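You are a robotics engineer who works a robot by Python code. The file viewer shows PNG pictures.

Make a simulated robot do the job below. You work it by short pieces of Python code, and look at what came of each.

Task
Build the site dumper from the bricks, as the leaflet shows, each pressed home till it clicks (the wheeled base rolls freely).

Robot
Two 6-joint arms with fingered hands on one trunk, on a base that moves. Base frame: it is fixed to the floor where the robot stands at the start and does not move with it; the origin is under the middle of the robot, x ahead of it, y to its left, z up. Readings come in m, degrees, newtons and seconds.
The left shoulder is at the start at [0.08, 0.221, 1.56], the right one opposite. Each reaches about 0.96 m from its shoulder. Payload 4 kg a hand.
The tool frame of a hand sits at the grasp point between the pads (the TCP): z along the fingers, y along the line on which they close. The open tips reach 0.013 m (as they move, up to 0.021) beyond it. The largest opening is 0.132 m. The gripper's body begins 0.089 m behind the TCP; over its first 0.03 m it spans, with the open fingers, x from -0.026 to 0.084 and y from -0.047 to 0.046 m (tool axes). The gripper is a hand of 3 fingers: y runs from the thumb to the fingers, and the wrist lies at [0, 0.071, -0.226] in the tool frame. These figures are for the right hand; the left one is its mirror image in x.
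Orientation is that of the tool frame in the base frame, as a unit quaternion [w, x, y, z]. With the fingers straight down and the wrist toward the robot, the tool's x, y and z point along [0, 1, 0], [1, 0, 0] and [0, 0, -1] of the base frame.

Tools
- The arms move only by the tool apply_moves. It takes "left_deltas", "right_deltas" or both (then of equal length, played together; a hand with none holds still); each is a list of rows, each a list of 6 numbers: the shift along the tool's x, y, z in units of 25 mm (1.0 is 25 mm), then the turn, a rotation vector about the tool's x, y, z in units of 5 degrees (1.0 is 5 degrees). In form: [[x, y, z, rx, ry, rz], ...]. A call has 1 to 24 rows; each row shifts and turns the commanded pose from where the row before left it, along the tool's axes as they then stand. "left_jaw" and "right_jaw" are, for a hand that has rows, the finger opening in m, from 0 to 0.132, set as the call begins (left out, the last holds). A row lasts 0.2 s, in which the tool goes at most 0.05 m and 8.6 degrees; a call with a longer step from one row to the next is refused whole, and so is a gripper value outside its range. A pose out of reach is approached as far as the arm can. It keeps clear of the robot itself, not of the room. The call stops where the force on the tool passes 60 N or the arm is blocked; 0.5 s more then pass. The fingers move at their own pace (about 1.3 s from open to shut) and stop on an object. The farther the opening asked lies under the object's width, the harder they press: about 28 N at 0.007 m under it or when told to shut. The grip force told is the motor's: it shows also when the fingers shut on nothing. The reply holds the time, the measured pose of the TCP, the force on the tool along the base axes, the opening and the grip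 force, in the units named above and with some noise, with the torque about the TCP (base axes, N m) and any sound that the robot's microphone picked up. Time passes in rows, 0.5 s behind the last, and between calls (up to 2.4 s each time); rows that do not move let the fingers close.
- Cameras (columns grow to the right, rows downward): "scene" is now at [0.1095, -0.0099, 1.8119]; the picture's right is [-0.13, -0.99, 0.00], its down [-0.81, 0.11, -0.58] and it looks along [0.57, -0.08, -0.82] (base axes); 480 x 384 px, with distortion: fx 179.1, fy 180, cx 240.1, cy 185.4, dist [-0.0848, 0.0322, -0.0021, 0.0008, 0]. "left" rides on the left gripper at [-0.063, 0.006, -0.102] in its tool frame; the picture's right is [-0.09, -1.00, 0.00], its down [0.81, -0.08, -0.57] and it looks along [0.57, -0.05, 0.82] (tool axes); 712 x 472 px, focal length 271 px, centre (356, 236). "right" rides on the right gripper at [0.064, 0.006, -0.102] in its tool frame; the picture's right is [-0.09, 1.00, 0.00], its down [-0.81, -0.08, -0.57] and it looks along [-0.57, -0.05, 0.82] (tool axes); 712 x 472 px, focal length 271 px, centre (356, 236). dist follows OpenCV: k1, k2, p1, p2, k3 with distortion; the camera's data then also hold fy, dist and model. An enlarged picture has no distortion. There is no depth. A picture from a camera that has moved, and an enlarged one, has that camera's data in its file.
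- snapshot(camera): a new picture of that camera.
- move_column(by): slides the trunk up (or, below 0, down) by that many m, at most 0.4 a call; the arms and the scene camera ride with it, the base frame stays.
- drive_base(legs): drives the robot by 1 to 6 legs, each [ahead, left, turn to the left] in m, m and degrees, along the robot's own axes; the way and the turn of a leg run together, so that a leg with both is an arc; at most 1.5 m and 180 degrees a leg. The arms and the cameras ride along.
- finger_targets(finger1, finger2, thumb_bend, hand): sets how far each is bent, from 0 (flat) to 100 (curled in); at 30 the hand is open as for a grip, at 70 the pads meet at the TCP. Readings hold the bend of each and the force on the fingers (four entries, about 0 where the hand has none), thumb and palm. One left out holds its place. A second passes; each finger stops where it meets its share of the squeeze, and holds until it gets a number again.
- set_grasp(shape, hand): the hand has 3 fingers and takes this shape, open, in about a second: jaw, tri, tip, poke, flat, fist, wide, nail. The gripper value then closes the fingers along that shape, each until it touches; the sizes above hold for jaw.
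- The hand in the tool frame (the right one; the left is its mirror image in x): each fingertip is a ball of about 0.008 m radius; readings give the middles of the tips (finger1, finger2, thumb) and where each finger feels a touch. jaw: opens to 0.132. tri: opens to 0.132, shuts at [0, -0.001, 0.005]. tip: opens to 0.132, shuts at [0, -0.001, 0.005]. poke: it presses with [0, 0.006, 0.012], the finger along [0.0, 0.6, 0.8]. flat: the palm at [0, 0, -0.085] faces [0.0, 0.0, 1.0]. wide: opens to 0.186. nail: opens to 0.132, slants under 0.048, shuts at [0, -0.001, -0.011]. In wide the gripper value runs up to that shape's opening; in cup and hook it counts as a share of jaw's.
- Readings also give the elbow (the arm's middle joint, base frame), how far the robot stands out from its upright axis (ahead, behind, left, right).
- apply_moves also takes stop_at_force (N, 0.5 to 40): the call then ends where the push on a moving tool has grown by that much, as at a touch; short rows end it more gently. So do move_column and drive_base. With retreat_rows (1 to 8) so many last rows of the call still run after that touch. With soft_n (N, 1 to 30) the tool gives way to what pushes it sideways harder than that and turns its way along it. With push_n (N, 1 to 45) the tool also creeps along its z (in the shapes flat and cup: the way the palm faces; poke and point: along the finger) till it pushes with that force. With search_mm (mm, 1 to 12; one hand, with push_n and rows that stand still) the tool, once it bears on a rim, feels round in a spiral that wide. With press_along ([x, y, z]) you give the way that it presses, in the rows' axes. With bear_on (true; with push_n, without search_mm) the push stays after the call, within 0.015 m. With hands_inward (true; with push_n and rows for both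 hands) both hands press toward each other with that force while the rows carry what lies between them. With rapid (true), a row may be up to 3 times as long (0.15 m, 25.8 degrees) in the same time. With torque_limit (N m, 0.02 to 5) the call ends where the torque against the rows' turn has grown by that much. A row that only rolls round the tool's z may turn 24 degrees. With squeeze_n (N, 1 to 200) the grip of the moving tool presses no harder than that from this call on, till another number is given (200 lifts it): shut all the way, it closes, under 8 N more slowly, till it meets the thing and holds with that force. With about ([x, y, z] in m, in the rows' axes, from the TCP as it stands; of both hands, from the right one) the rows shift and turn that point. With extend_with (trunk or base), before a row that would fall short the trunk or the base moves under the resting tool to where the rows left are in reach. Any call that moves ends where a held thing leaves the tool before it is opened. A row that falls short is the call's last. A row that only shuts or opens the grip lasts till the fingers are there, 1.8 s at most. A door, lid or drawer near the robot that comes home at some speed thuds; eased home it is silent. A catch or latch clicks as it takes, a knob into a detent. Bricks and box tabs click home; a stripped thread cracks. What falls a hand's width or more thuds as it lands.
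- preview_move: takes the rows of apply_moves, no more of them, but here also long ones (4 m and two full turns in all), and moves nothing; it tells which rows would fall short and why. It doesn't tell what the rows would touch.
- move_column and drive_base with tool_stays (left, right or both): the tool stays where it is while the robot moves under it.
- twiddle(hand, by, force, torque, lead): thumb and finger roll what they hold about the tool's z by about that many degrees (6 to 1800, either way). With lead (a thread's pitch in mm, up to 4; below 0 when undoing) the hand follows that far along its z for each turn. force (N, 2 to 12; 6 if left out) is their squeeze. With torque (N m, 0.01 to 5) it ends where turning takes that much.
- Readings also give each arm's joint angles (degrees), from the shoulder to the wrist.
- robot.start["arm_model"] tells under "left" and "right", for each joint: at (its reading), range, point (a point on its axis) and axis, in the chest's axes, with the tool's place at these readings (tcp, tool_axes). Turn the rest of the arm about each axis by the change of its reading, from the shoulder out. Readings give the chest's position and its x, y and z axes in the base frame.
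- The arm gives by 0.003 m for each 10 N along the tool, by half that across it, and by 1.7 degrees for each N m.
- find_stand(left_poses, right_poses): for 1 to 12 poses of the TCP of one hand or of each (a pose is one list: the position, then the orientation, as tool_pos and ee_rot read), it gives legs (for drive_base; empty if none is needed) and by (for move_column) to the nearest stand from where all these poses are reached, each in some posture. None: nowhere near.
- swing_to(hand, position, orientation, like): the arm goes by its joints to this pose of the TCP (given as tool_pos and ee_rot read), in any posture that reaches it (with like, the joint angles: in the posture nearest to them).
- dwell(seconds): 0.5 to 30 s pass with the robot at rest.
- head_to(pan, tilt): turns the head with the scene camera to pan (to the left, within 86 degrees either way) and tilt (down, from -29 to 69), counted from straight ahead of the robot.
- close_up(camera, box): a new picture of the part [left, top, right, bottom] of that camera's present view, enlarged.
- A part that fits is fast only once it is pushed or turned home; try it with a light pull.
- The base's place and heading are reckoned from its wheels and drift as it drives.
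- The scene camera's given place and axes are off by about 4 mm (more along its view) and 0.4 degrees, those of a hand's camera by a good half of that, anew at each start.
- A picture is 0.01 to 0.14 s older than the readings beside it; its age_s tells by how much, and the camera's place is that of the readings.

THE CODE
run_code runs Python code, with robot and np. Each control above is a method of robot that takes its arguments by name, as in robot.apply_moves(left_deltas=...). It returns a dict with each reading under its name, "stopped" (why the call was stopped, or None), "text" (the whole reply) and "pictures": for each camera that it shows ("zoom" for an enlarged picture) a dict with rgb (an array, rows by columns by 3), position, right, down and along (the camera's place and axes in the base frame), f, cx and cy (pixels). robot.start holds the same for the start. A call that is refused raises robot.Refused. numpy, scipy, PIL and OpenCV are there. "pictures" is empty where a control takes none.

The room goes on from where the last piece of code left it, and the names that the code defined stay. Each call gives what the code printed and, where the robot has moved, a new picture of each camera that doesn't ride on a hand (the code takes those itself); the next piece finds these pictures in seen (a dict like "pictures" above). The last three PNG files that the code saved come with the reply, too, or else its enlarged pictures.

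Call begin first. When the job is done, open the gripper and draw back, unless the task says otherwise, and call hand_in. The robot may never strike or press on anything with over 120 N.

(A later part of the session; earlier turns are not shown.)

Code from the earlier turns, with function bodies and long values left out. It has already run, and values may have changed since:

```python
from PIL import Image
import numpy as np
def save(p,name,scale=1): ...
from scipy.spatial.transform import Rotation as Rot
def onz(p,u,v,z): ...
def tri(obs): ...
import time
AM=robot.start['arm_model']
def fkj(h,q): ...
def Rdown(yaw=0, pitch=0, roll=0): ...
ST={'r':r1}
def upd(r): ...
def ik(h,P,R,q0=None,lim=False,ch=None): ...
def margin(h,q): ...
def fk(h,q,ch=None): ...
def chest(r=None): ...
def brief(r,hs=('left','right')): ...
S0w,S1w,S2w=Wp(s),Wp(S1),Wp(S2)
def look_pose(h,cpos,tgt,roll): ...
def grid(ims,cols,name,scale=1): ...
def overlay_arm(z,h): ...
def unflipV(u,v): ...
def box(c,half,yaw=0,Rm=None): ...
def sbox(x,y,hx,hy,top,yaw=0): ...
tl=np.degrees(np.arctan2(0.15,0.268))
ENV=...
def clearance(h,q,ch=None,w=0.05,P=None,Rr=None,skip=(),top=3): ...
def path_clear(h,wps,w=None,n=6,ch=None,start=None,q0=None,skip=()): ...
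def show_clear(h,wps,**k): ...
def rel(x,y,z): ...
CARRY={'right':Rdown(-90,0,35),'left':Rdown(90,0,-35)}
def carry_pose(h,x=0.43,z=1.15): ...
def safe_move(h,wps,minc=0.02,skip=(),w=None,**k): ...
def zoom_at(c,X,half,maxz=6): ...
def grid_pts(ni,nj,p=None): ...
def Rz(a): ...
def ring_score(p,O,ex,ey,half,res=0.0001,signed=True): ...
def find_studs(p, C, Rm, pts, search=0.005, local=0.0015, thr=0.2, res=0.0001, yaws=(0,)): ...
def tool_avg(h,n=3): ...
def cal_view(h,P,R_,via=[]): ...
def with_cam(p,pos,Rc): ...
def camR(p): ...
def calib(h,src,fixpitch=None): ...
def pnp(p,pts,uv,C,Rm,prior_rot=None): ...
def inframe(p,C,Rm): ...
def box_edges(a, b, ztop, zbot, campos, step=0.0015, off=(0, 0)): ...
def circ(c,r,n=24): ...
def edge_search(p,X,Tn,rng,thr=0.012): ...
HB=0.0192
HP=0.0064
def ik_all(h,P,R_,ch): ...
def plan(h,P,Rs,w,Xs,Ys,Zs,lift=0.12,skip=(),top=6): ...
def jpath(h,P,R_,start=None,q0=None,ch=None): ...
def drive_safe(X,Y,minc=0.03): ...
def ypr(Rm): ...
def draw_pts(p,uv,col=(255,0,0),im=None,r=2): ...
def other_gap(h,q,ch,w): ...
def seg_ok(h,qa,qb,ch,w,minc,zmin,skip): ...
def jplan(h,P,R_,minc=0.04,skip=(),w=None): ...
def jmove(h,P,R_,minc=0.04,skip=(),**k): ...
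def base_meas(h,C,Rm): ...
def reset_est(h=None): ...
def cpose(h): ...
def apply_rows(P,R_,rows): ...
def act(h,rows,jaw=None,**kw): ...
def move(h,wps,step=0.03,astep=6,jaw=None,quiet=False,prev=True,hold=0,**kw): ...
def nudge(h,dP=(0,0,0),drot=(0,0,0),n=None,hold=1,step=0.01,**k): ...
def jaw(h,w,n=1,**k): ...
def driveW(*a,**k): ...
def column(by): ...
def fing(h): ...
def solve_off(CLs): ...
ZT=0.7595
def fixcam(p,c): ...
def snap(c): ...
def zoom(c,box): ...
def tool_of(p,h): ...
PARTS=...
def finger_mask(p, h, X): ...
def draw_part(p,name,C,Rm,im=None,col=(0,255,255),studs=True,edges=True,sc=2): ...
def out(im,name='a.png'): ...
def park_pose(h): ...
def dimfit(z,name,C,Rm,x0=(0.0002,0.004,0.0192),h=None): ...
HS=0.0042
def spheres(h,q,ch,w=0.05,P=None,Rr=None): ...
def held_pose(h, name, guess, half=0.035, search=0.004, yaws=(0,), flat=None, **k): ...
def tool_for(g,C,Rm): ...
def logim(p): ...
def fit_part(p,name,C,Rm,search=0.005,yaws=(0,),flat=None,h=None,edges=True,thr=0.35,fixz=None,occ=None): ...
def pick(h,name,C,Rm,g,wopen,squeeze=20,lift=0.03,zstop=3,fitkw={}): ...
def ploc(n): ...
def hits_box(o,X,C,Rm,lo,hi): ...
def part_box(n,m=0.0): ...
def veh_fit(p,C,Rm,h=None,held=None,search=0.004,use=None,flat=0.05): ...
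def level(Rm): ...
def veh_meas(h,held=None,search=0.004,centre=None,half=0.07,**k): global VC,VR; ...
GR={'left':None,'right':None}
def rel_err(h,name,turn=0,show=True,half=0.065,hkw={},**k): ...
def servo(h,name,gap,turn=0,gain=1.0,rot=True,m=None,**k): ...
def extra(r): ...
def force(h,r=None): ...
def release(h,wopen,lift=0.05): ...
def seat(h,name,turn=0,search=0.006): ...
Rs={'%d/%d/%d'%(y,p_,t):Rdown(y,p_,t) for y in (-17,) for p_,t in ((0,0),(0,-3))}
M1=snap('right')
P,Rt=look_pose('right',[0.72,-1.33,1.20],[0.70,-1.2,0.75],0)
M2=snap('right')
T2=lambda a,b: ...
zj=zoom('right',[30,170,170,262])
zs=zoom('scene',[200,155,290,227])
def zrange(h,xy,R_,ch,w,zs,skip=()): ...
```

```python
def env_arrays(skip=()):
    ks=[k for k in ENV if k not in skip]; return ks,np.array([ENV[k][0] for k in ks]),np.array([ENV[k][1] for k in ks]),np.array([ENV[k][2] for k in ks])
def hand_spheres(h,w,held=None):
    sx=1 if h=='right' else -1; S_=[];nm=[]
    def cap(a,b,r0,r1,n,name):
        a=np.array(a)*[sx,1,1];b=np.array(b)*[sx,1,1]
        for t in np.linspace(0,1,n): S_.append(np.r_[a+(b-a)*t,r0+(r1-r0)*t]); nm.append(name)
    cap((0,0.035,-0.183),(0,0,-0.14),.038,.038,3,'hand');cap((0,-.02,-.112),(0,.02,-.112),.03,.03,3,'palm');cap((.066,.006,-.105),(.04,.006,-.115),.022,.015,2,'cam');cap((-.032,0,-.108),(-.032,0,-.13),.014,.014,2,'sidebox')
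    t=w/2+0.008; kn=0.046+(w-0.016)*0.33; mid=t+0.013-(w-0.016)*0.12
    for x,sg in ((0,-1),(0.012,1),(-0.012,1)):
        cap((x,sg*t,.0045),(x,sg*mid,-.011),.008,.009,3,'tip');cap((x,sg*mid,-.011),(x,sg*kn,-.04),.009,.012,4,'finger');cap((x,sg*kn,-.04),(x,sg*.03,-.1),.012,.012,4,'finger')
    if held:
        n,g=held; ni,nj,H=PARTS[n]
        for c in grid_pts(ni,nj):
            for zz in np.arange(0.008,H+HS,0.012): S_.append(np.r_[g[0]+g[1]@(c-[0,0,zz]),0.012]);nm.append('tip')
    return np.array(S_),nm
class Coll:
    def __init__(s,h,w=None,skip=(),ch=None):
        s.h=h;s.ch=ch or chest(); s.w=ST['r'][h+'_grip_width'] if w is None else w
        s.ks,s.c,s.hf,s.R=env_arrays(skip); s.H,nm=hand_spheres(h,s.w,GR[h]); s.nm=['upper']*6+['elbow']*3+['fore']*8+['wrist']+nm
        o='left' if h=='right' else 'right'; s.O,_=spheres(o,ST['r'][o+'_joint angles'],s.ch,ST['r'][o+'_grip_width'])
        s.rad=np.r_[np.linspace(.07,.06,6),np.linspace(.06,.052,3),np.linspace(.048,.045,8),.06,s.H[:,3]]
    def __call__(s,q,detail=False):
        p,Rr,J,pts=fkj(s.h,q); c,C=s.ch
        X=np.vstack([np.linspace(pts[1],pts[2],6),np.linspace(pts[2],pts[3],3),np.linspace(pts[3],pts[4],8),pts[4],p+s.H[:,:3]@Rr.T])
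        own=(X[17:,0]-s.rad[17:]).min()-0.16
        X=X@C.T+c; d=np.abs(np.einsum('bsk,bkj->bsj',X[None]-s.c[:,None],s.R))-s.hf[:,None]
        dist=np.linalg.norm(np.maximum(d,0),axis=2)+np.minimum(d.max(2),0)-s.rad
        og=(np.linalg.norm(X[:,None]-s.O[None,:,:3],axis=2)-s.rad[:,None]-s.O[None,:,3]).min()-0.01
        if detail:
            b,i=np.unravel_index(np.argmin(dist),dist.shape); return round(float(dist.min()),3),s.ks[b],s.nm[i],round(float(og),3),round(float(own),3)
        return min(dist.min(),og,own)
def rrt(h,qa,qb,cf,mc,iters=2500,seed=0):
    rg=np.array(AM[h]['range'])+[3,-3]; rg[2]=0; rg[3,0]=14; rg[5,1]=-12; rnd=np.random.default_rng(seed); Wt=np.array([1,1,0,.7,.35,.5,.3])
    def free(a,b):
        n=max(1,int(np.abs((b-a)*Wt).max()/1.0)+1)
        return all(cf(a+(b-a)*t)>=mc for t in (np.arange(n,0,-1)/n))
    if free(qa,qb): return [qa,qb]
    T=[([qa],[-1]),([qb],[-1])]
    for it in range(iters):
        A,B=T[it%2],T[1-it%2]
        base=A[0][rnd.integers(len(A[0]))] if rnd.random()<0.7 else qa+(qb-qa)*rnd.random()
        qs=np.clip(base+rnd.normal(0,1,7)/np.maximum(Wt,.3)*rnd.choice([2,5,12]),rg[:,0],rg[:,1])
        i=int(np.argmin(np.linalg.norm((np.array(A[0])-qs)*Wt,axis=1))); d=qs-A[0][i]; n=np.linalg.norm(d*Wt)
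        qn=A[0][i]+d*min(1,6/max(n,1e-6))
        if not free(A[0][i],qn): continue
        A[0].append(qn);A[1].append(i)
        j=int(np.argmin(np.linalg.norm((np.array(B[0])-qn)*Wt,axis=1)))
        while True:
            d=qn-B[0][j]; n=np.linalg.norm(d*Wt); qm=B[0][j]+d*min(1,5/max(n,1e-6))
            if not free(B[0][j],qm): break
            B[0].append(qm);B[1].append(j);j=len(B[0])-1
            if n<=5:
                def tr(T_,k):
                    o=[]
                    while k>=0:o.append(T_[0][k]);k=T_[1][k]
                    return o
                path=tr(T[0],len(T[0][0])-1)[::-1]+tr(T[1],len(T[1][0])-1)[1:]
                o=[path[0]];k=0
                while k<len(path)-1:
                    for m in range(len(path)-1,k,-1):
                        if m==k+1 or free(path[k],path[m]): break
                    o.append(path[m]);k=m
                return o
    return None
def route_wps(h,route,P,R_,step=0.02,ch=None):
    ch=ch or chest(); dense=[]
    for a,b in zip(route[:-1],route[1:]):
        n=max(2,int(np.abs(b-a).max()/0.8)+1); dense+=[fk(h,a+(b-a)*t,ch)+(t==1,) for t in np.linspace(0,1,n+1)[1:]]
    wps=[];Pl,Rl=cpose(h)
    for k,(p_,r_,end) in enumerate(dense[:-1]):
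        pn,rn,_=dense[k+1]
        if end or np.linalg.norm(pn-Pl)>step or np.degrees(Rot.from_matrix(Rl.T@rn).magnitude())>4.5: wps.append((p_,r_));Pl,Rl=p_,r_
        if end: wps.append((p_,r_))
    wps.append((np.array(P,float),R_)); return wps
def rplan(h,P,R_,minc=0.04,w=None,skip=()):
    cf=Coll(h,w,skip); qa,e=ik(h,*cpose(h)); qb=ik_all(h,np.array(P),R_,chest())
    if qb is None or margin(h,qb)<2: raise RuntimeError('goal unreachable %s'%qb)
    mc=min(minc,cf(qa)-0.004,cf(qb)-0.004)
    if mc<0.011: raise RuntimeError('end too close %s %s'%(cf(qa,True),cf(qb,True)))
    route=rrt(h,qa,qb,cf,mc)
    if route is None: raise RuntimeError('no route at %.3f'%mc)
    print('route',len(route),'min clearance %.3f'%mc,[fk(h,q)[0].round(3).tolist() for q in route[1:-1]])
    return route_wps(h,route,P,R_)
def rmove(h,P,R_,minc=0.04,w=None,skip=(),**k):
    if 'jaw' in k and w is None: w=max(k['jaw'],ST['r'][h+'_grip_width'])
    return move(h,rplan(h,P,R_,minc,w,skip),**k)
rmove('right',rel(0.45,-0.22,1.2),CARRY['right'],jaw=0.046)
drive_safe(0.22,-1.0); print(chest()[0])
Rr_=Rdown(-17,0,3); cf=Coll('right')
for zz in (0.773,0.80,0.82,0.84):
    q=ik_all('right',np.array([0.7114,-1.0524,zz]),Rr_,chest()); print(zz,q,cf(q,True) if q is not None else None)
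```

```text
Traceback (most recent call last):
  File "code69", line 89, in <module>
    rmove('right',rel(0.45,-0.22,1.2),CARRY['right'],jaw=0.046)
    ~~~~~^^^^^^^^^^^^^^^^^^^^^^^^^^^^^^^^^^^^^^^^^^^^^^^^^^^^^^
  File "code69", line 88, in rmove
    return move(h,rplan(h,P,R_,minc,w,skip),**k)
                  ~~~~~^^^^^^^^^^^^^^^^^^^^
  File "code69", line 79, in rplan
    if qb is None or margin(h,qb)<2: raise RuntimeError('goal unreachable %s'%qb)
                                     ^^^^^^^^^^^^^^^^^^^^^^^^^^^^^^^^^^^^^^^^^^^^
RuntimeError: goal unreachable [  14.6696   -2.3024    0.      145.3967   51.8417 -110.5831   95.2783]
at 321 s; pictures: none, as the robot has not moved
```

```python
rmove('right',*park_pose('right'),jaw=0.046)
drive_safe(0.22,-1.0); print(chest()[0])
Rr_=Rdown(-17,0,3); cf=Coll('right')
for zz in (0.773,0.80,0.82,0.84):
    q=ik_all('right',np.array([0.7114,-1.0524,zz]),Rr_,chest()); print(zz,q,cf(q,True) if q is not None else None)
zs=zoom('scene',[200,155,290,227]); save(zs,'b.png',2)
```

```text
route 2 min clearance 0.040 []
t=324.6 stop=None
 right P=[ 0.7096 -1.2164  1.3049] F=[-0.1  0.2  0.3] M=[-0.01 -0.02 -0.01] w=0.0441 g=0.0 q=[14.3, -0.2, 0.0, 142.8, 55.4, -85.6, 69.3]
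base [0.9056, -0.48, 48.7] un [1.0002 0.2215] None
baseW [ 0.2214 -1.0007 -0.9   ]
[ 0.2184 -0.9989  1.5108]
0.773 [-16.5352  35.2304   0.      19.0652  22.4707 -88.7682  24.1375] (0.0, 'table', 'tip', 0.282, 0.268)
0.8 [ -16.5322   27.058     0.       39.4598   22.8333 -100.0581   28.8501] (0.024, 'lat0', 'tip', 0.285, 0.268)
0.82 [ -16.5302   24.4417    0.       47.492    23.3049 -105.0469   31.021 ] (0.024, 'lat0', 'tip', 0.279, 0.268)
0.84 [ -16.5282   22.6332    0.       53.9406   23.8753 -109.3019   32.9616] (0.02, 'hook', 'cam', 0.264, 0.268)
at 327 s; pictures: scene, b.png
```

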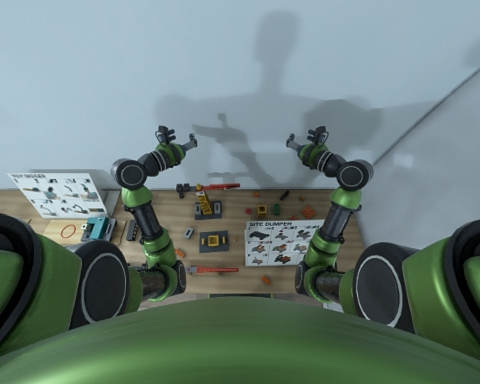

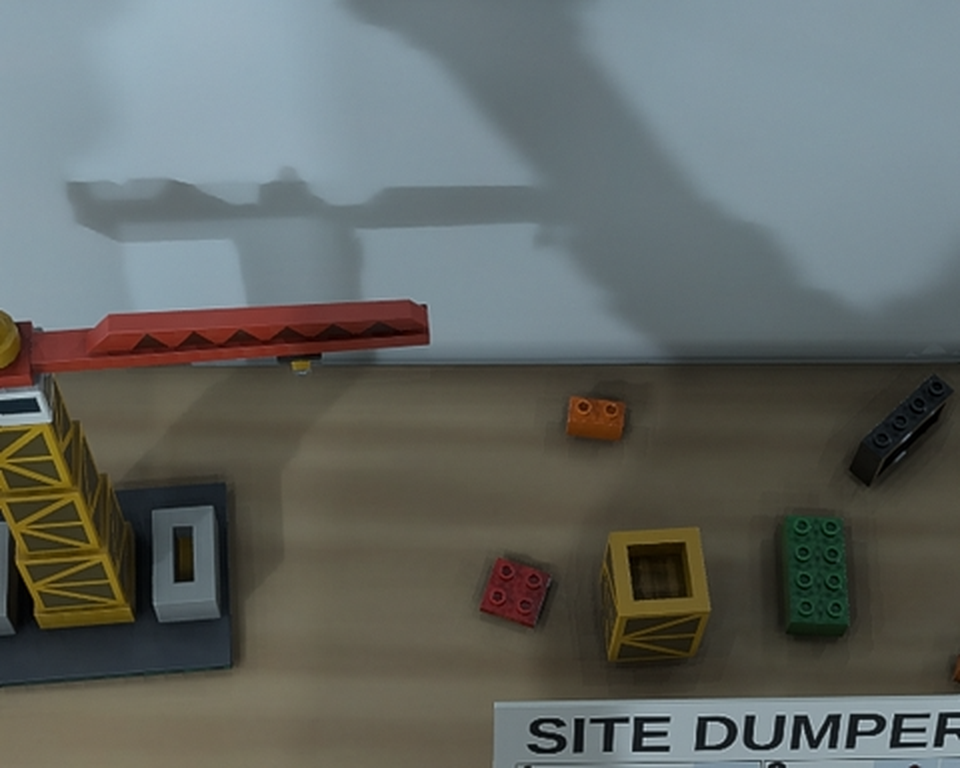

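```python
column(-0.012); t0=time.time()
wps=rplan('right',np.array([0.7114,-1.0524,0.81]),Rr_,minc=0.03); print(time.time()-t0,len(wps))
cf=Coll('right'); q=np.array(ST['r']['right_joint angles'])
for P,R_ in wps[::3]:
    q,e=ik('right',P,R_,q); print(P,q.round(0),cf(q,True))
```

```text
chest [ 0.2209 -0.9978  1.4992] None
route 3 min clearance 0.020 [[0.794, -1.151, 1.02]]
0.9122219085693359 31
[ 0.7795 -1.212   1.2744] [ 13.   0.   0. 139.  54. -86.  68.] (0.062, 'wall', 'tip', 0.273, 0.138)
[ 0.7962 -1.2021  1.2197] [ 11.   1.   0. 132.  52. -88.  65.] (0.043, 'wall', 'tip', 0.273, 0.17)
[ 0.8057 -1.1897  1.1642] [  9.   2.   0. 125.  49. -91.  62.] (0.03, 'wall', 'tip', 0.281, 0.199)
[ 0.8077 -1.1757  1.1089] [  6.   3.   0. 118.  47. -93.  59.] (0.025, 'wall', 'tip', 0.287, 0.223)
[ 0.8021 -1.1609  1.0546] [  4.   4.   0. 111.  45. -96.  56.] (0.028, 'wall', 'tip', 0.287, 0.244)
[ 0.7944 -1.1511  1.0196] [  3.   4.   0. 106.  43. -98.  54.] (0.034, 'wall', 'tip', 0.29, 0.256)
[ 0.7965 -1.1319  0.9734] [ -1.   8.   0.  96.  40. -99.  51.] (0.029, 'wall', 'tip', 0.292, 0.284)
[ 0.79   -1.1092  0.924 ] [  -4.   12.    0.   85.   36. -101.   46.] (0.029, 'wall', 'finger', 0.292, 0.31)
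[ 0.7728 -1.0863  0.8776] [  -8.   16.    0.   73.   32. -102.   41.] (0.033, 'wall', 'wrist', 0.284, 0.318)
[ 0.7461 -1.0669  0.8392] [ -12.   20.    0.   61.   27. -104.   36.] (0.024, 'wall', 'wrist', 0.279, 0.3)
[ 0.7114 -1.0524  0.81  ] [ -16.   24.    0.   49.   23. -106.   31.] (0.024, 'lat0', 'tip', 0.277, 0.267)
at 328 s; pictures: scene
```

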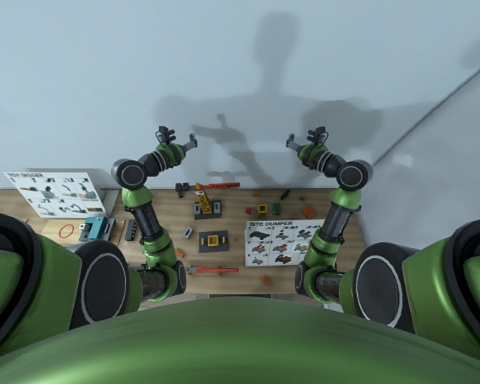

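```python
WIN=wps
move('right',wps[:23],stop_at_force=5,hold=2)
zs=zoom('scene',[190,150,320,254]); save(zs,'b.png',2); save(snap('right'),'a.png',1.5)
```

```text
t=345.0 stop=None
 right P=[ 0.7849 -1.1006  0.9105] F=[-0.5  0.8 -0.6] M=[ 0.    0.   -0.02] w=0.0441 g=0.1 q=[-6.0, 12.0, 0.0, 82.9, 34.4, -101.8, 44.9]
at 345 s; pictures: scene, b.png, a.png
```

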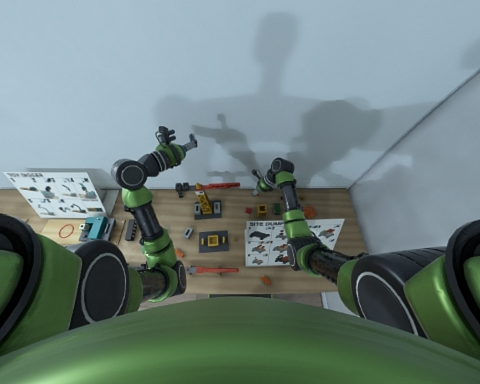

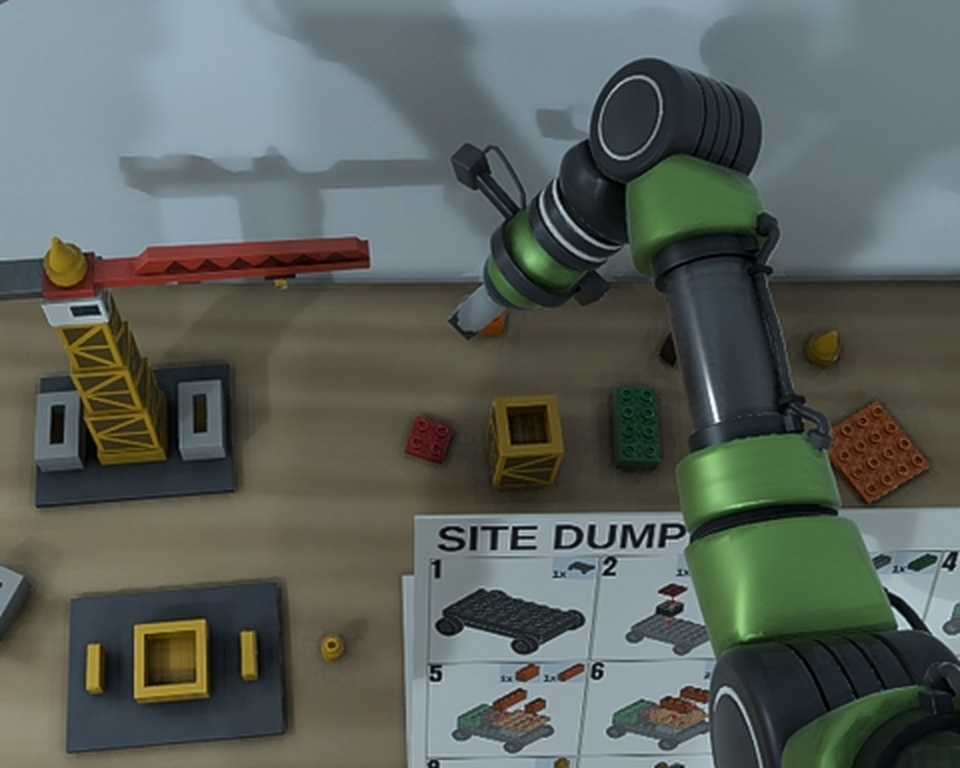

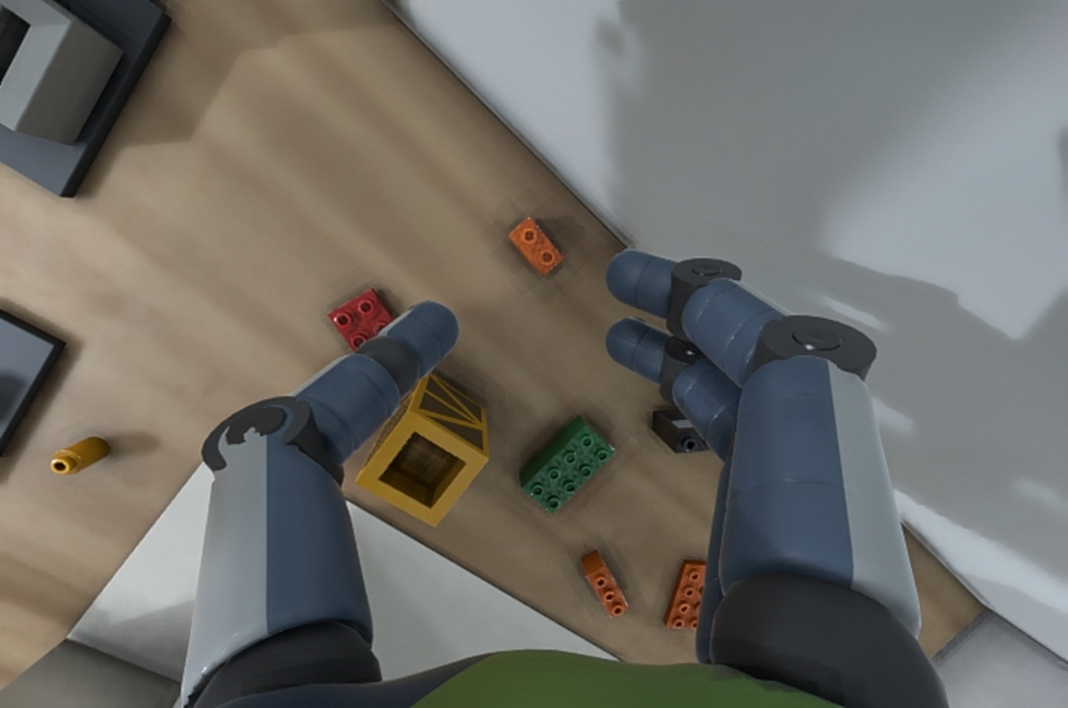

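```python
p=snap('right'); print('red studs',onz(p,345/1.5,319/1.5,ZT+HP+HS),onz(p,367/1.5,305/1.5,ZT+HP+HS),'lat',onz(p,356/1.5,483/1.5,0.843),onz(p,434/1.5,526/1.5,0.843),onz(p,489/1.5,456/1.5,0.843))
move('right',wps[23:],stop_at_force=5,hold=3)
r0=np.array([0.7114,-1.0524,ZT+HP+HS]); z=zoom_at('right',r0,0.035)
C,Rm,info=fit_part(z,'red',r0,Rz(-17),search=0.007,yaws=(-6,-3,0,3,6),flat=0.3,h='right'); print(C,ypr(Rm),info); out(draw_part(z,'red',C,Rm))
zs=zoom('scene',[190,150,320,254]); save(zs,'b.png',2)
```

```text
red studs [ 0.7079 -1.0396  0.7701] [ 0.7231 -1.0443  0.7701] lat [ 0.669  -1.0987  0.843 ] [ 0.6714 -1.1434  0.843 ] [ 0.7184 -1.1405  0.843 ]
t=352.0 stop=None
 right P=[ 0.7111 -1.0539  0.8094] F=[ 0.1 -1.   0. ] M=[-0.02  0.01  0.04] w=0.0441 g=0.1 q=[-16.5, 22.3, 0.0, 51.7, 23.4, -106.7, 31.8]
[ 0.7121 -1.0497  0.7695] [ -0.33  -0.24 -19.4 ] {'n': 4, 'es': 0.019, 'ee': 0.099, 'gap': 0.03}
at 352 s; pictures: scene, a.png, b.png
```

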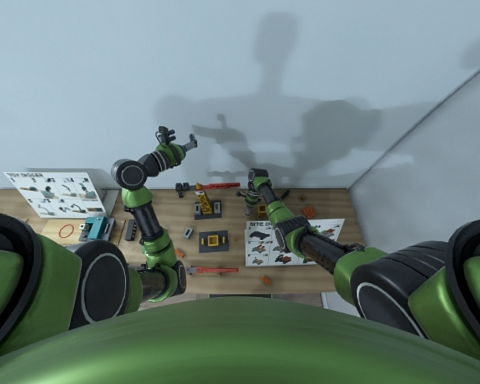

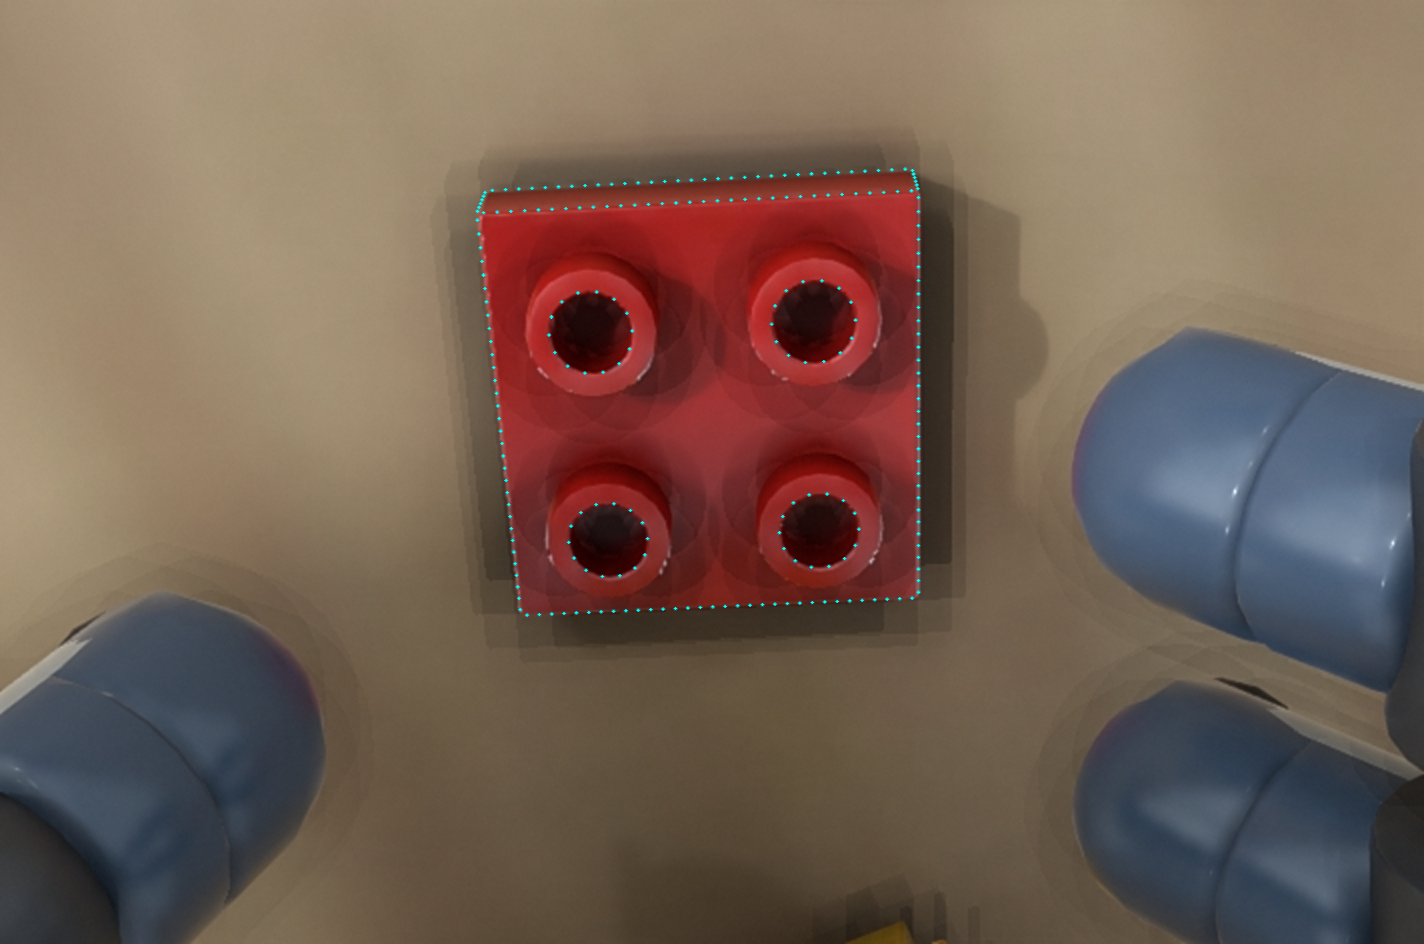

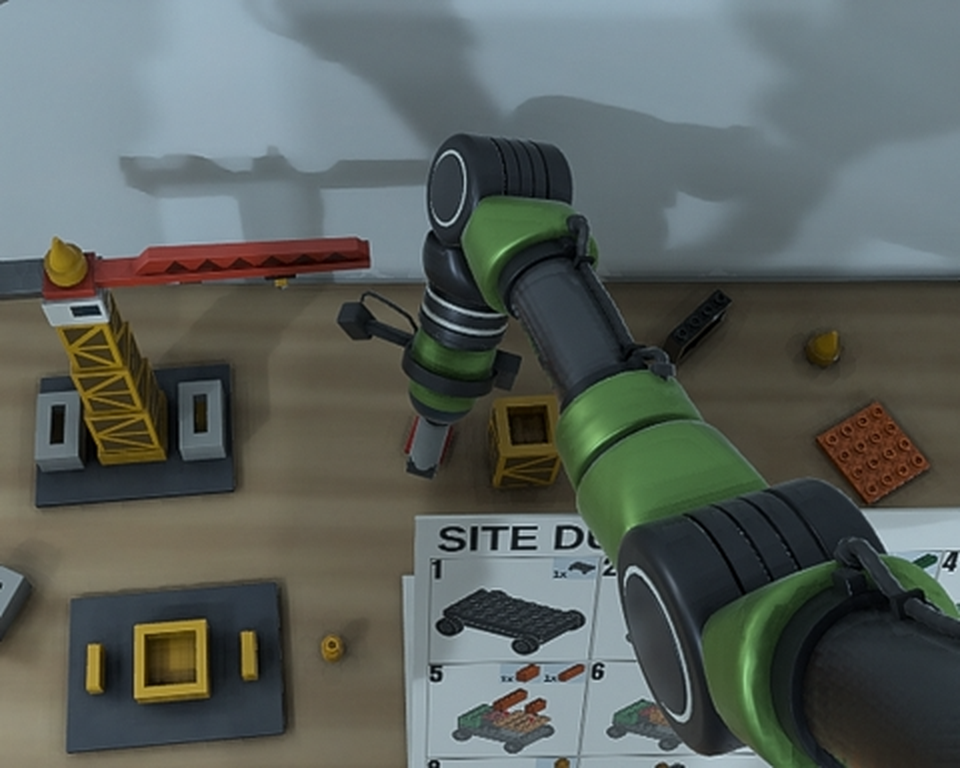

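```python
RC,RR_=C,level(Rm)
def correct_to(h,z,P,R_,hold=3,**k):
    Pt,Rt=tool_of(z,h); dr=np.degrees(Rot.from_matrix(R_@Rt.T).as_rotvec()); return nudge(h,np.array(P)-Pt,dr,hold=hold,**k)
Rg=Rdown(-19.4,1.5,1)
r=correct_to('right',z,[RC[0],RC[1],0.79],Rg,step=0.004,stop_at_force=3); brief(r,('right',))
z=zoom_at('right',RC,0.035); C,Rm,info=fit_part(z,'red',RC,RR_,flat=0.3,h='right'); Pt,Rt=tool_of(z,'right'); print((C-Pt)*1000,info)
r=correct_to('right',z,[C[0],C[1],C[2]+0.009],Rg,step=0.003,stop_at_force=3,hold=1); brief(r,('right',))
r=nudge('right',(0,0,-0.010),step=0.001,stop_at_force=2.5); brief(r,('right',)); fing('right')
z=zoom_at('right',RC,0.04); C,Rm,info=fit_part(z,'red',RC,RR_,flat=0.3,h='right'); Pt,Rt=tool_of(z,'right'); print((C-Pt)*1000,Rt.T@(C-Pt)*1000,info); save(z,'a.png',2)
```

```text
t=353.8 stop=None
 right P=[ 0.7137 -1.0515  0.7897] F=[-0.5 -0.4  0.1] M=[0. 0. 0.] w=0.0441 g=0.1 q=[-17.6, 24.2, 0.0, 45.4, 22.8, -100.8, 34.1]
[  0.1579   0.5906 -20.0435] {'n': 4, 'es': 0.014, 'ee': 0.099, 'gap': -0.01}
t=355.1 stop=None
 right P=[ 0.7147 -1.0476  0.7791] F=[ 0.7  0.3 -0.2] M=[0.   0.01 0.04] w=0.0441 g=0.1 q=[-17.9, 26.0, 0.0, 40.6, 22.4, -97.7, 32.7]
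t=356.9 stop=stopped in row 6 (right hand): the force on the tool changed by as much as was asked; the commanded pose now lies on the row's line, as far along as the tool got
 right P=[ 0.7149 -1.0494  0.777 ] F=[-0.1 -0.1  0.8] M=[-0.01  0.03 -0.01] w=0.0441 g=0.0 q=[-17.8, 26.6, 0.0, 38.8, 22.4, -96.8, 32.3]
  >> stopped in row 6 (right hand): the force on the tool changed by as much as was asked; the commanded pose now lies on the row's line, as far along as the tool got
   tips [[0.0121, 0.032, 0.0045], [-0.0129, 0.0308, 0.0057], [0.0, -0.0313, 0.0043]] ff [0.0, 0.0, 0.0, 0.1, 0.3, 0.1] {'right_touch': [None, None, [-0.0049, -0.0348, 0.0155]]}
[-1.2655 -0.6943 -5.503 ] [-1.1704 -1.1091  5.4559] {'n': 4, 'es': 0.01, 'ee': 0.098, 'gap': -0.01}
at 357 s; pictures: scene, a.png
```

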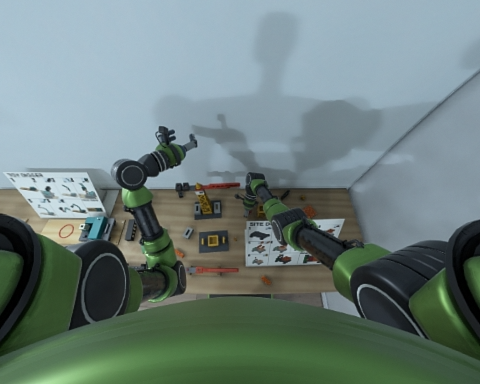

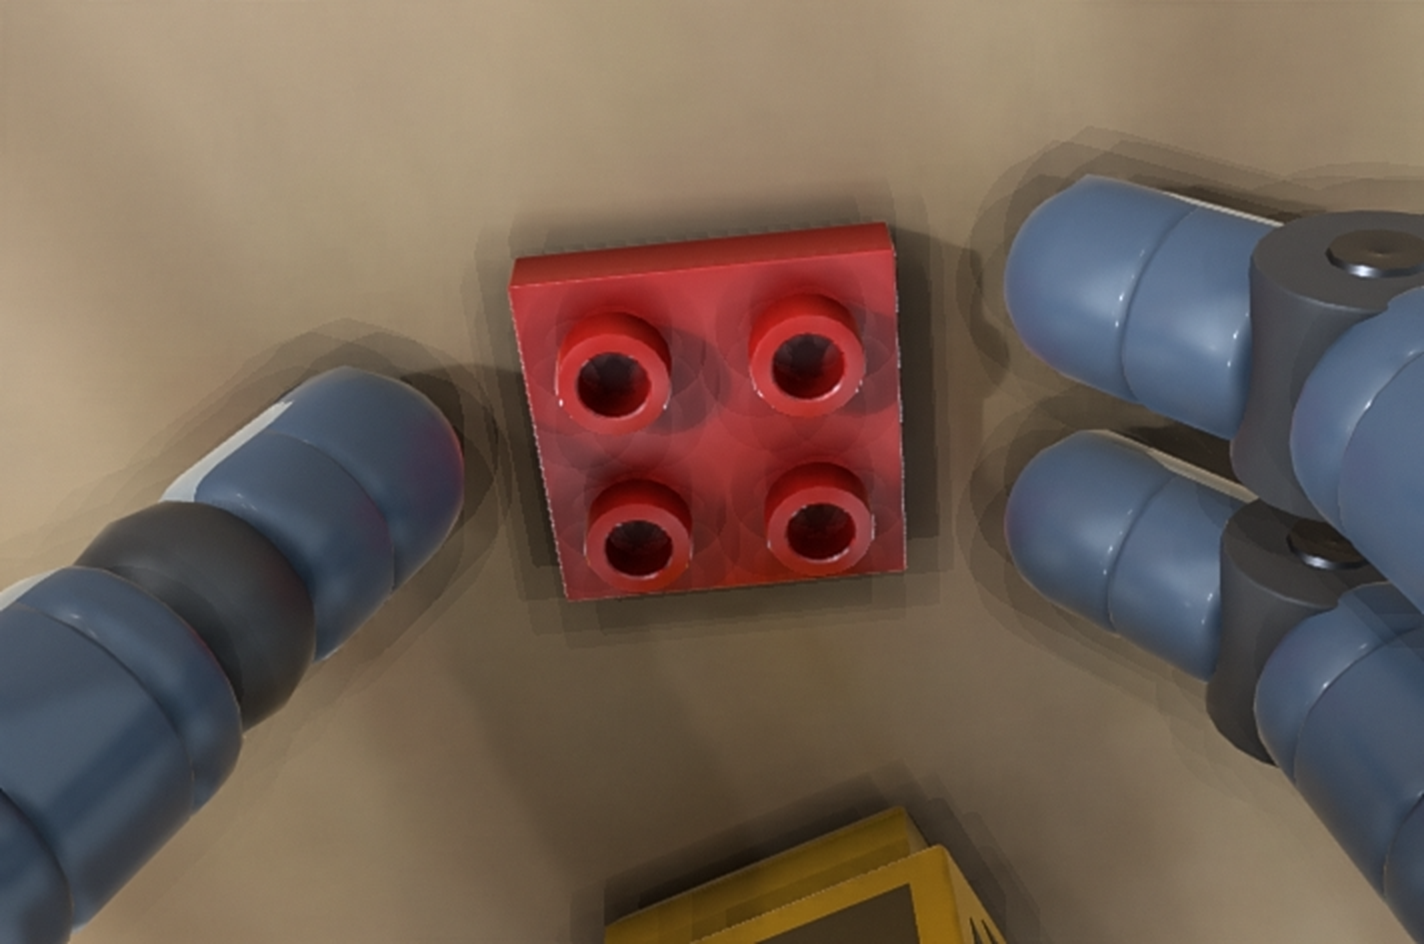

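```python
nudge('right',(0,0,0.032),step=0.008)
upd(robot.set_grasp(shape='nail',hand='right')); r=jaw('right',0.044,n=4); brief(r,('right',)); fing('right')
z=zoom_at('right',RC,0.035); C,Rm,info=fit_part(z,'red',RC,RR_,flat=0.3,h='right'); print(C,ypr(Rm),info)
Rg=Rdown(ypr(Rm)[2],1.0,1)
r=correct_to('right',z,[C[0],C[1],C[2]+0.010],Rg,step=0.004,stop_at_force=3); brief(r,('right',))
z=zoom_at('right',RC,0.04); C,Rm,info=fit_part(z,'red',RC,RR_,flat=0.3,h='right'); Pt,Rt=tool_of(z,'right'); print(Rt.T@(C-Pt)*1000,info)
save(snap('right'),'a.png',2)
```

```text
t=361.9 stop=None
 right P=[ 0.7144 -1.05    0.807 ] F=[-0.   1.3 -0.2] M=[-0.03  0.02  0.  ] w=0.0435 g=0.0 q=[-17.8, 22.6, 0.0, 51.3, 23.0, -104.5, 35.6]
   tips [[0.0125, 0.0294, -0.0114], [-0.0124, 0.0299, -0.0118], [0.0, -0.0306, -0.0124]] ff [0.0, 0.1, 0.1, 0.0, 0.0, 0.0] {}
[ 0.7115 -1.0497  0.7695] [ -0.19  -0.15 -19.36] {'n': 4, 'es': 0.014, 'ee': 0.098, 'gap': -0.02}
t=364.1 stop=None
 right P=[ 0.7118 -1.0479  0.7795] F=[ 0.3 -0.1 -0.5] M=[ 0.05 -0.03 -0.02] w=0.0435 g=0.1 q=[-17.9, 26.2, 0.0, 40.2, 22.6, -98.1, 32.9]
[-0.8556  0.9972  9.2359] {'n': 4, 'es': 0.013, 'ee': 0.099, 'gap': -0.01}
at 364 s; pictures: scene, a.png
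```

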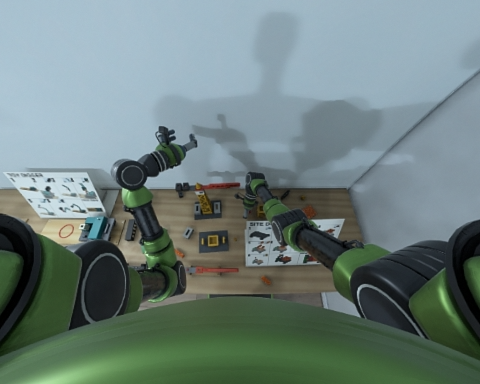

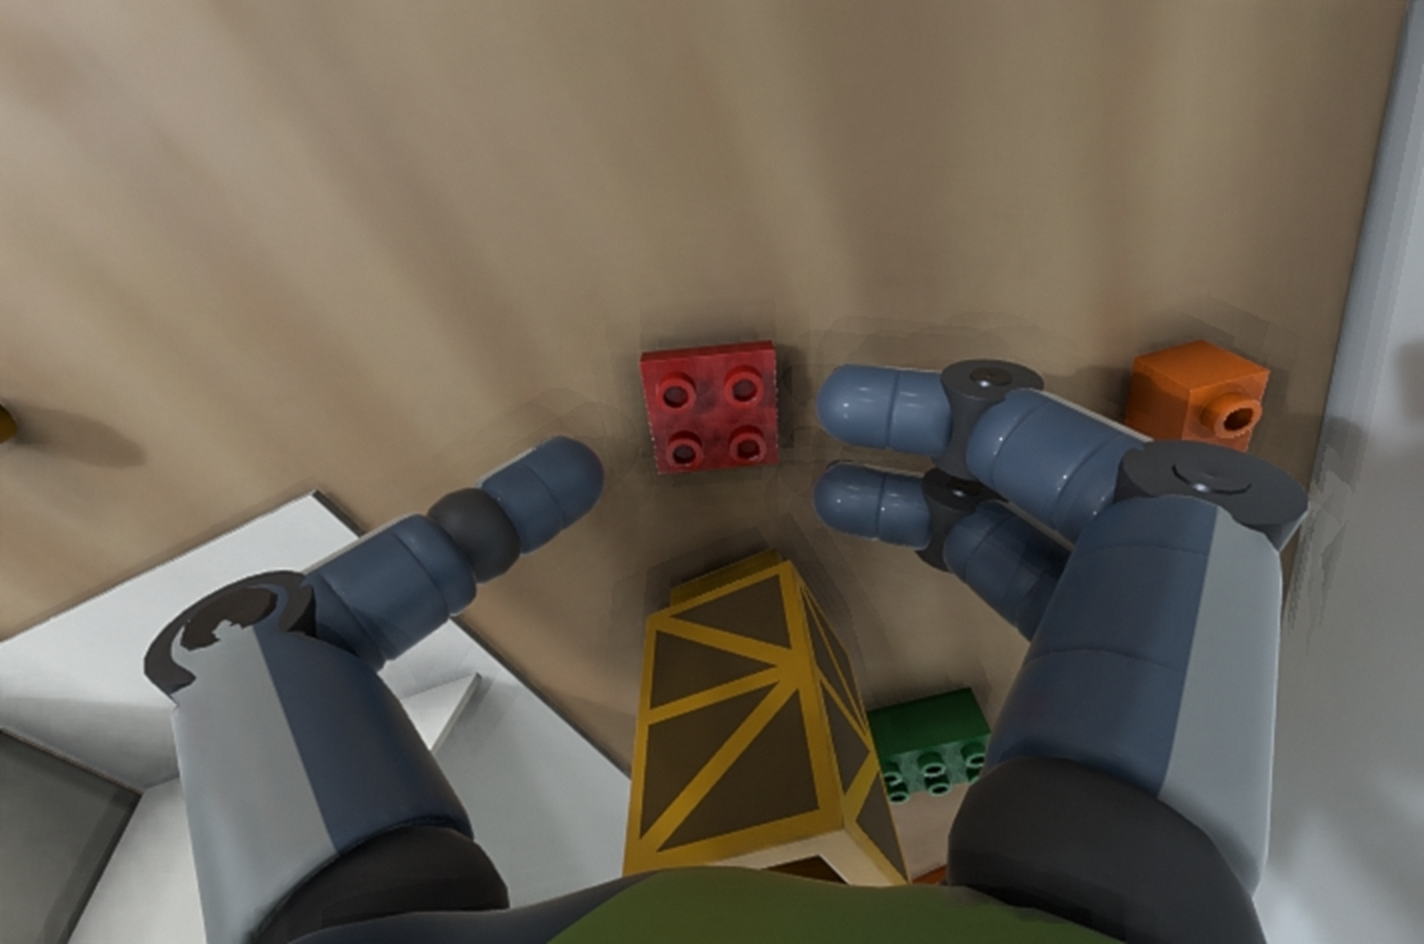

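```python
d=(C-Pt); r=nudge('right',(d[0]*0.8,d[1]*0.8,-0.014),step=0.003,stop_at_force=3); brief(r,('right',))
r=nudge('right',(0,0,-0.014),step=0.001,stop_at_force=2.5); brief(r,('right',)); fing('right')
z=zoom_at('right',RC,0.04); C,Rm,info=fit_part(z,'red',RC,RR_,flat=0.3,h='right'); Pt,Rt=tool_of(z,'right'); print(Rt.T@(C-Pt)*1000,info); save(z,'a.png',1.5)
zs=zoom('scene',[220,160,300,224]); save(zs,'b.png',2)
```

```text
t=365.6 stop=None
 right P=[ 0.7134 -1.0518  0.767 ] F=[0.5 0.2 1.2] M=[-0.01  0.02 -0.02] w=0.0435 g=0.1 q=[-17.5, 28.9, 0.0, 33.0, 22.3, -94.0, 30.9]
t=368.4 stop=stopped in row 11 (right hand): the force on the tool changed by as much as was asked; the commanded pose now lies on the row's line, as far along as the tool got
 right P=[ 0.7136 -1.0505  0.7594] F=[ 0.1 -0.1  1.6] M=[ 0.02  0.03 -0.01] w=0.0435 g=0.1 q=[-17.6, 31.1, 0.0, 27.6, 22.3, -91.2, 29.8]
  >> stopped in row 11 (right hand): the force on the tool changed by as much as was asked; the commanded pose now lies on the row's line, as far along as the tool got
   tips [[0.0125, 0.0294, -0.0114], [-0.0124, 0.0299, -0.0118], [0.0, -0.0306, -0.0124]] ff [0.0, 0.0, 0.0, 0.0, 1.0, 0.1] {'right_touch': [None, None, [-0.0044, -0.0312, -0.0013]]}
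[  0.7875  -0.4161 -10.934 ] {'n': 4, 'es': 0.01, 'ee': 0.101, 'gap': 0.02}
at 368 s; pictures: scene, a.png, b.png
```

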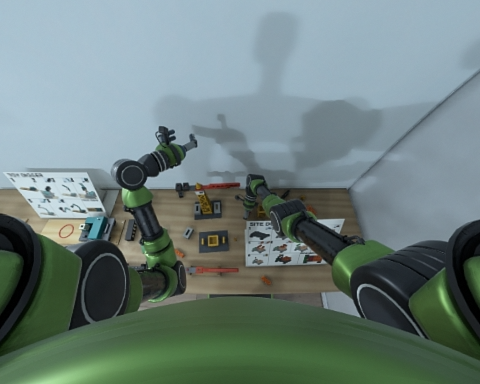

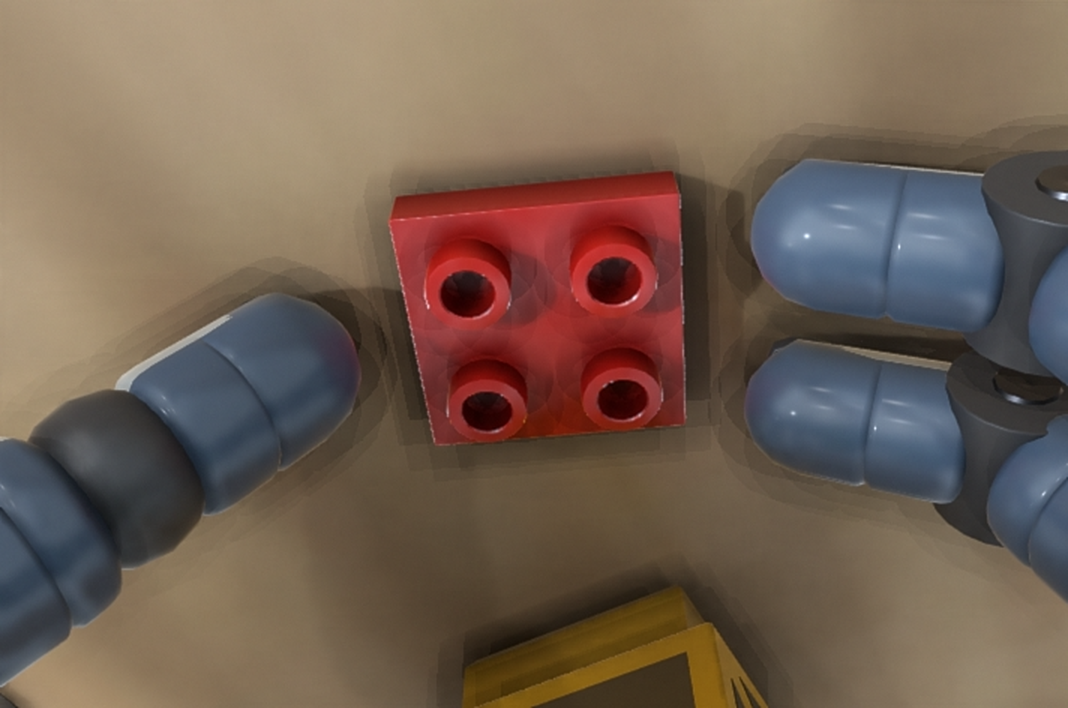

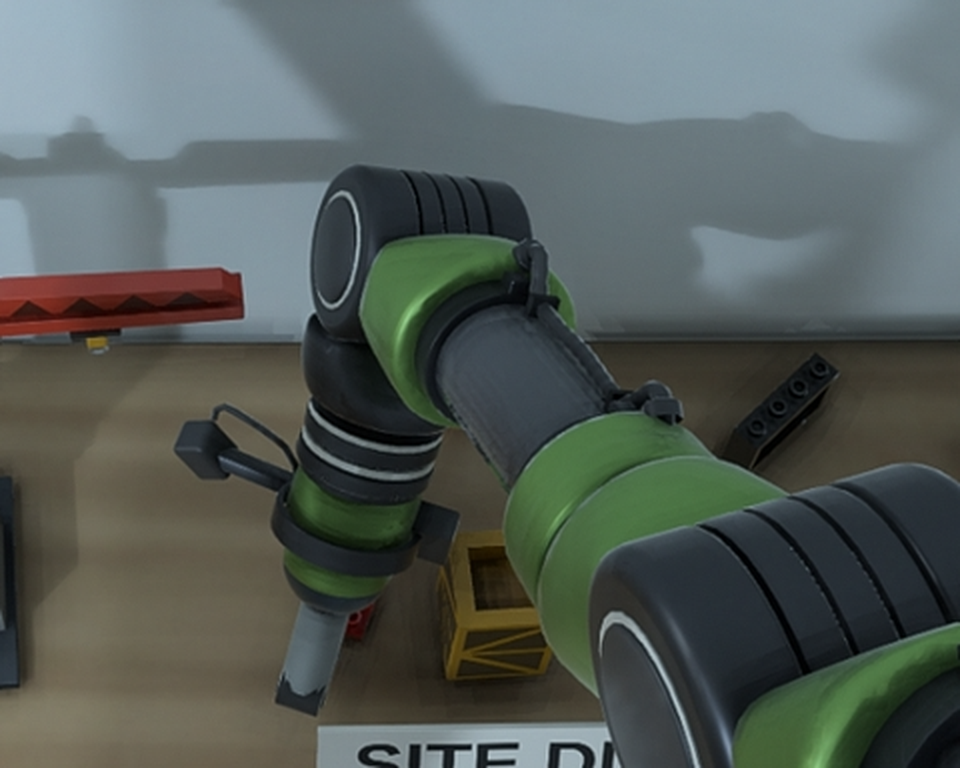

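```python
r=act('right',[[0]*6]*5,push_n=3); brief(r,('right',)); fing('right')
r=act('right',[[0]*6]*8,jaw=0.0,push_n=3,squeeze_n=6); brief(r,('right',)); fing('right')
z=zoom_at('right',RC,0.04); C,Rm,info=fit_part(z,'red',RC,RR_,h='right'); Pt,Rt=tool_of(z,'right'); print(C,ypr(Rm),Rt.T@(C-Pt)*1000,info); save(z,'a.png',1.5)
```

```text
t=369.5 stop=None
 right P=[ 0.7134 -1.0504  0.7591] F=[-1.1 -1.   2.8] M=[0.03 0.08 0.01] w=0.0434 g=0.1 q=[-17.6, 31.5, 0.0, 26.6, 22.3, -90.8, 29.6]
   tips [[0.0125, 0.0294, -0.0114], [-0.0124, 0.0299, -0.0118], [0.0, -0.0306, -0.0124]] ff [0.0, 0.0, 0.0, 0.0, 3.1, 0.0] {'right_touch': [None, None, [-0.0058, -0.0315, -0.0005]]}
t=372.2 stop=None
 right P=[ 0.7138 -1.0498  0.7592] F=[-1.   0.5  2.8] M=[-0.03  0.    0.  ] w=0.0263 g=4.4 q=[-17.6, 31.5, 0.0, 26.8, 22.3, -90.7, 29.6]
   tips [[0.0125, 0.0197, -0.0111], [-0.0119, 0.0194, -0.0108], [-0.0001, -0.0213, -0.0134]] ff [1.2, 1.3, 0.0, 0.0, 3.0, 0.0] {'right_touch': [[0.0116, 0.0144, -0.0058], [-0.012, 0.0152, -0.007], [0.0, -0.0173, -0.0072]]}
[ 0.7135 -1.0502  0.7687] [ -0.71  -0.28 -19.5 ] [ -0.0761  -0.8559 -10.7728] {'n': 4, 'es': 0.015, 'ee': 0.069, 'gap': 0.11}
at 372 s; pictures: scene, a.png
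```

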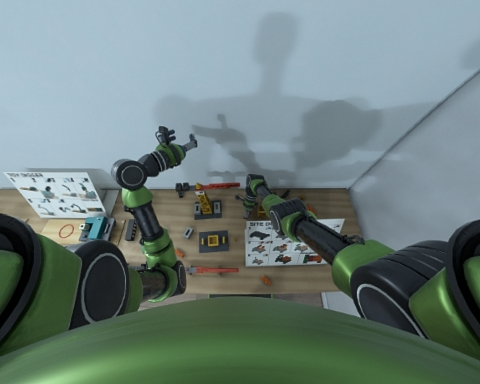

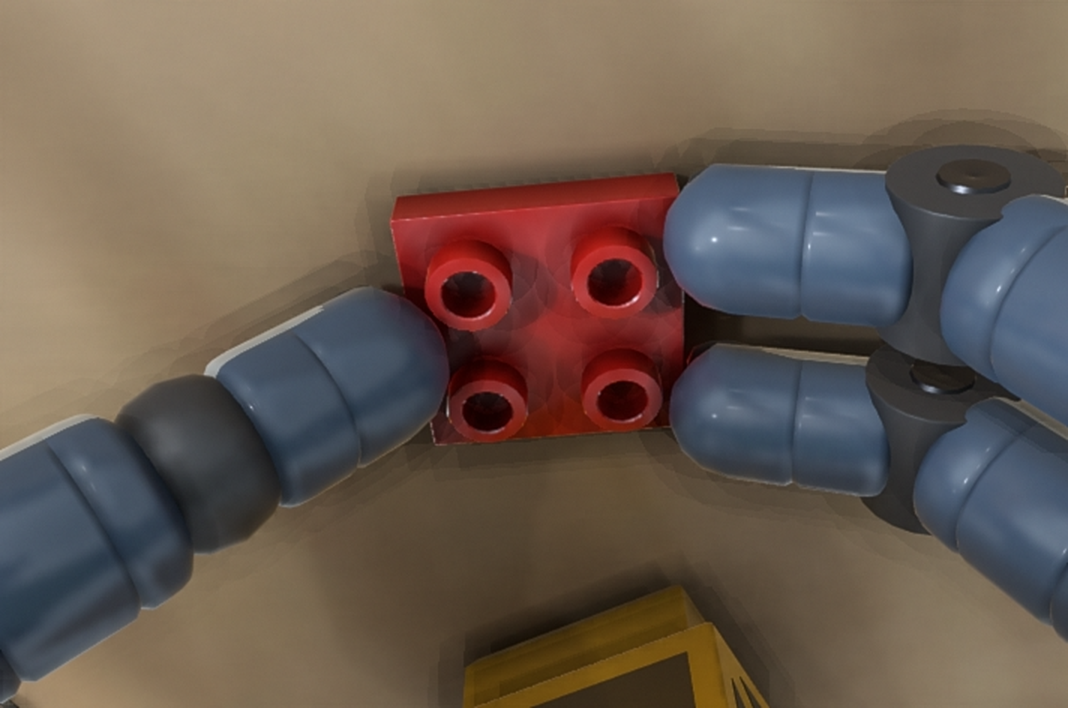

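```python
r=act('right',[[0]*6]*8,jaw=0.0,push_n=8,squeeze_n=12); brief(r,('right',)); fing('right')
z=zoom_at('right',RC,0.04); C,Rm,info=fit_part(z,'red',RC,RR_,h='right'); Pt,Rt=tool_of(z,'right'); print(C,ypr(Rm),Rt.T@(C-Pt)*1000,info); a=Image.fromarray(z['rgb'])
g=(Rt.T@(C-Pt),Rt.T@Rm)
r=nudge('right',(0,0,0.008),step=0.002,hold=3); brief(r,('right',)); fing('right')
z=zoom_at('right',RC,0.04); grid([a,Image.fromarray(z['rgb'])],2,'a.png',1.2)
```

```text
t=374.2 stop=None
 right P=[ 0.7144 -1.05    0.7591] F=[-1.1  0.4  7.5] M=[-0.    0.04  0.  ] w=0.0255 g=5.0 q=[-17.6, 32.2, 0.0, 25.5, 22.3, -90.2, 29.3]
   tips [[0.0119, 0.0186, -0.0108], [-0.0117, 0.0189, -0.0117], [-0.0001, -0.0213, -0.0134]] ff [2.1, 2.8, 0.1, 0.1, 6.4, 0.0] {'right_touch': [[0.0111, 0.0138, -0.0063], [-0.0126, 0.0147, -0.0074], [0.0003, -0.0178, -0.0084]]}
[ 0.7122 -1.0498  0.7695] [ -0.84  -0.29 -19.48] [ -0.2188  -1.4887 -10.6309] {'n': 4, 'es': 0.03, 'ee': 0.057, 'gap': 0.08}
t=376.3 stop=None
 right P=[ 0.7123 -1.0493  0.7671] F=[-0.7  0.5  1.4] M=[ 0.03  0.01 -0.01] w=0.0179 g=12.2 q=[-17.7, 29.4, 0.0, 31.9, 22.4, -93.5, 30.8]
   tips [[0.0122, 0.0162, -0.0113], [-0.0116, 0.0161, -0.0123], [0.0, -0.016, -0.0142]] ff [3.8, 3.9, 0.1, 0.1, 8.4, 0.0] {'right_touch': [[0.0078, 0.0101, -0.0038], [-0.0075, 0.0111, -0.004], [0.0019, -0.0134, -0.0042]]}
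at 376 s; pictures: scene, a.png
```

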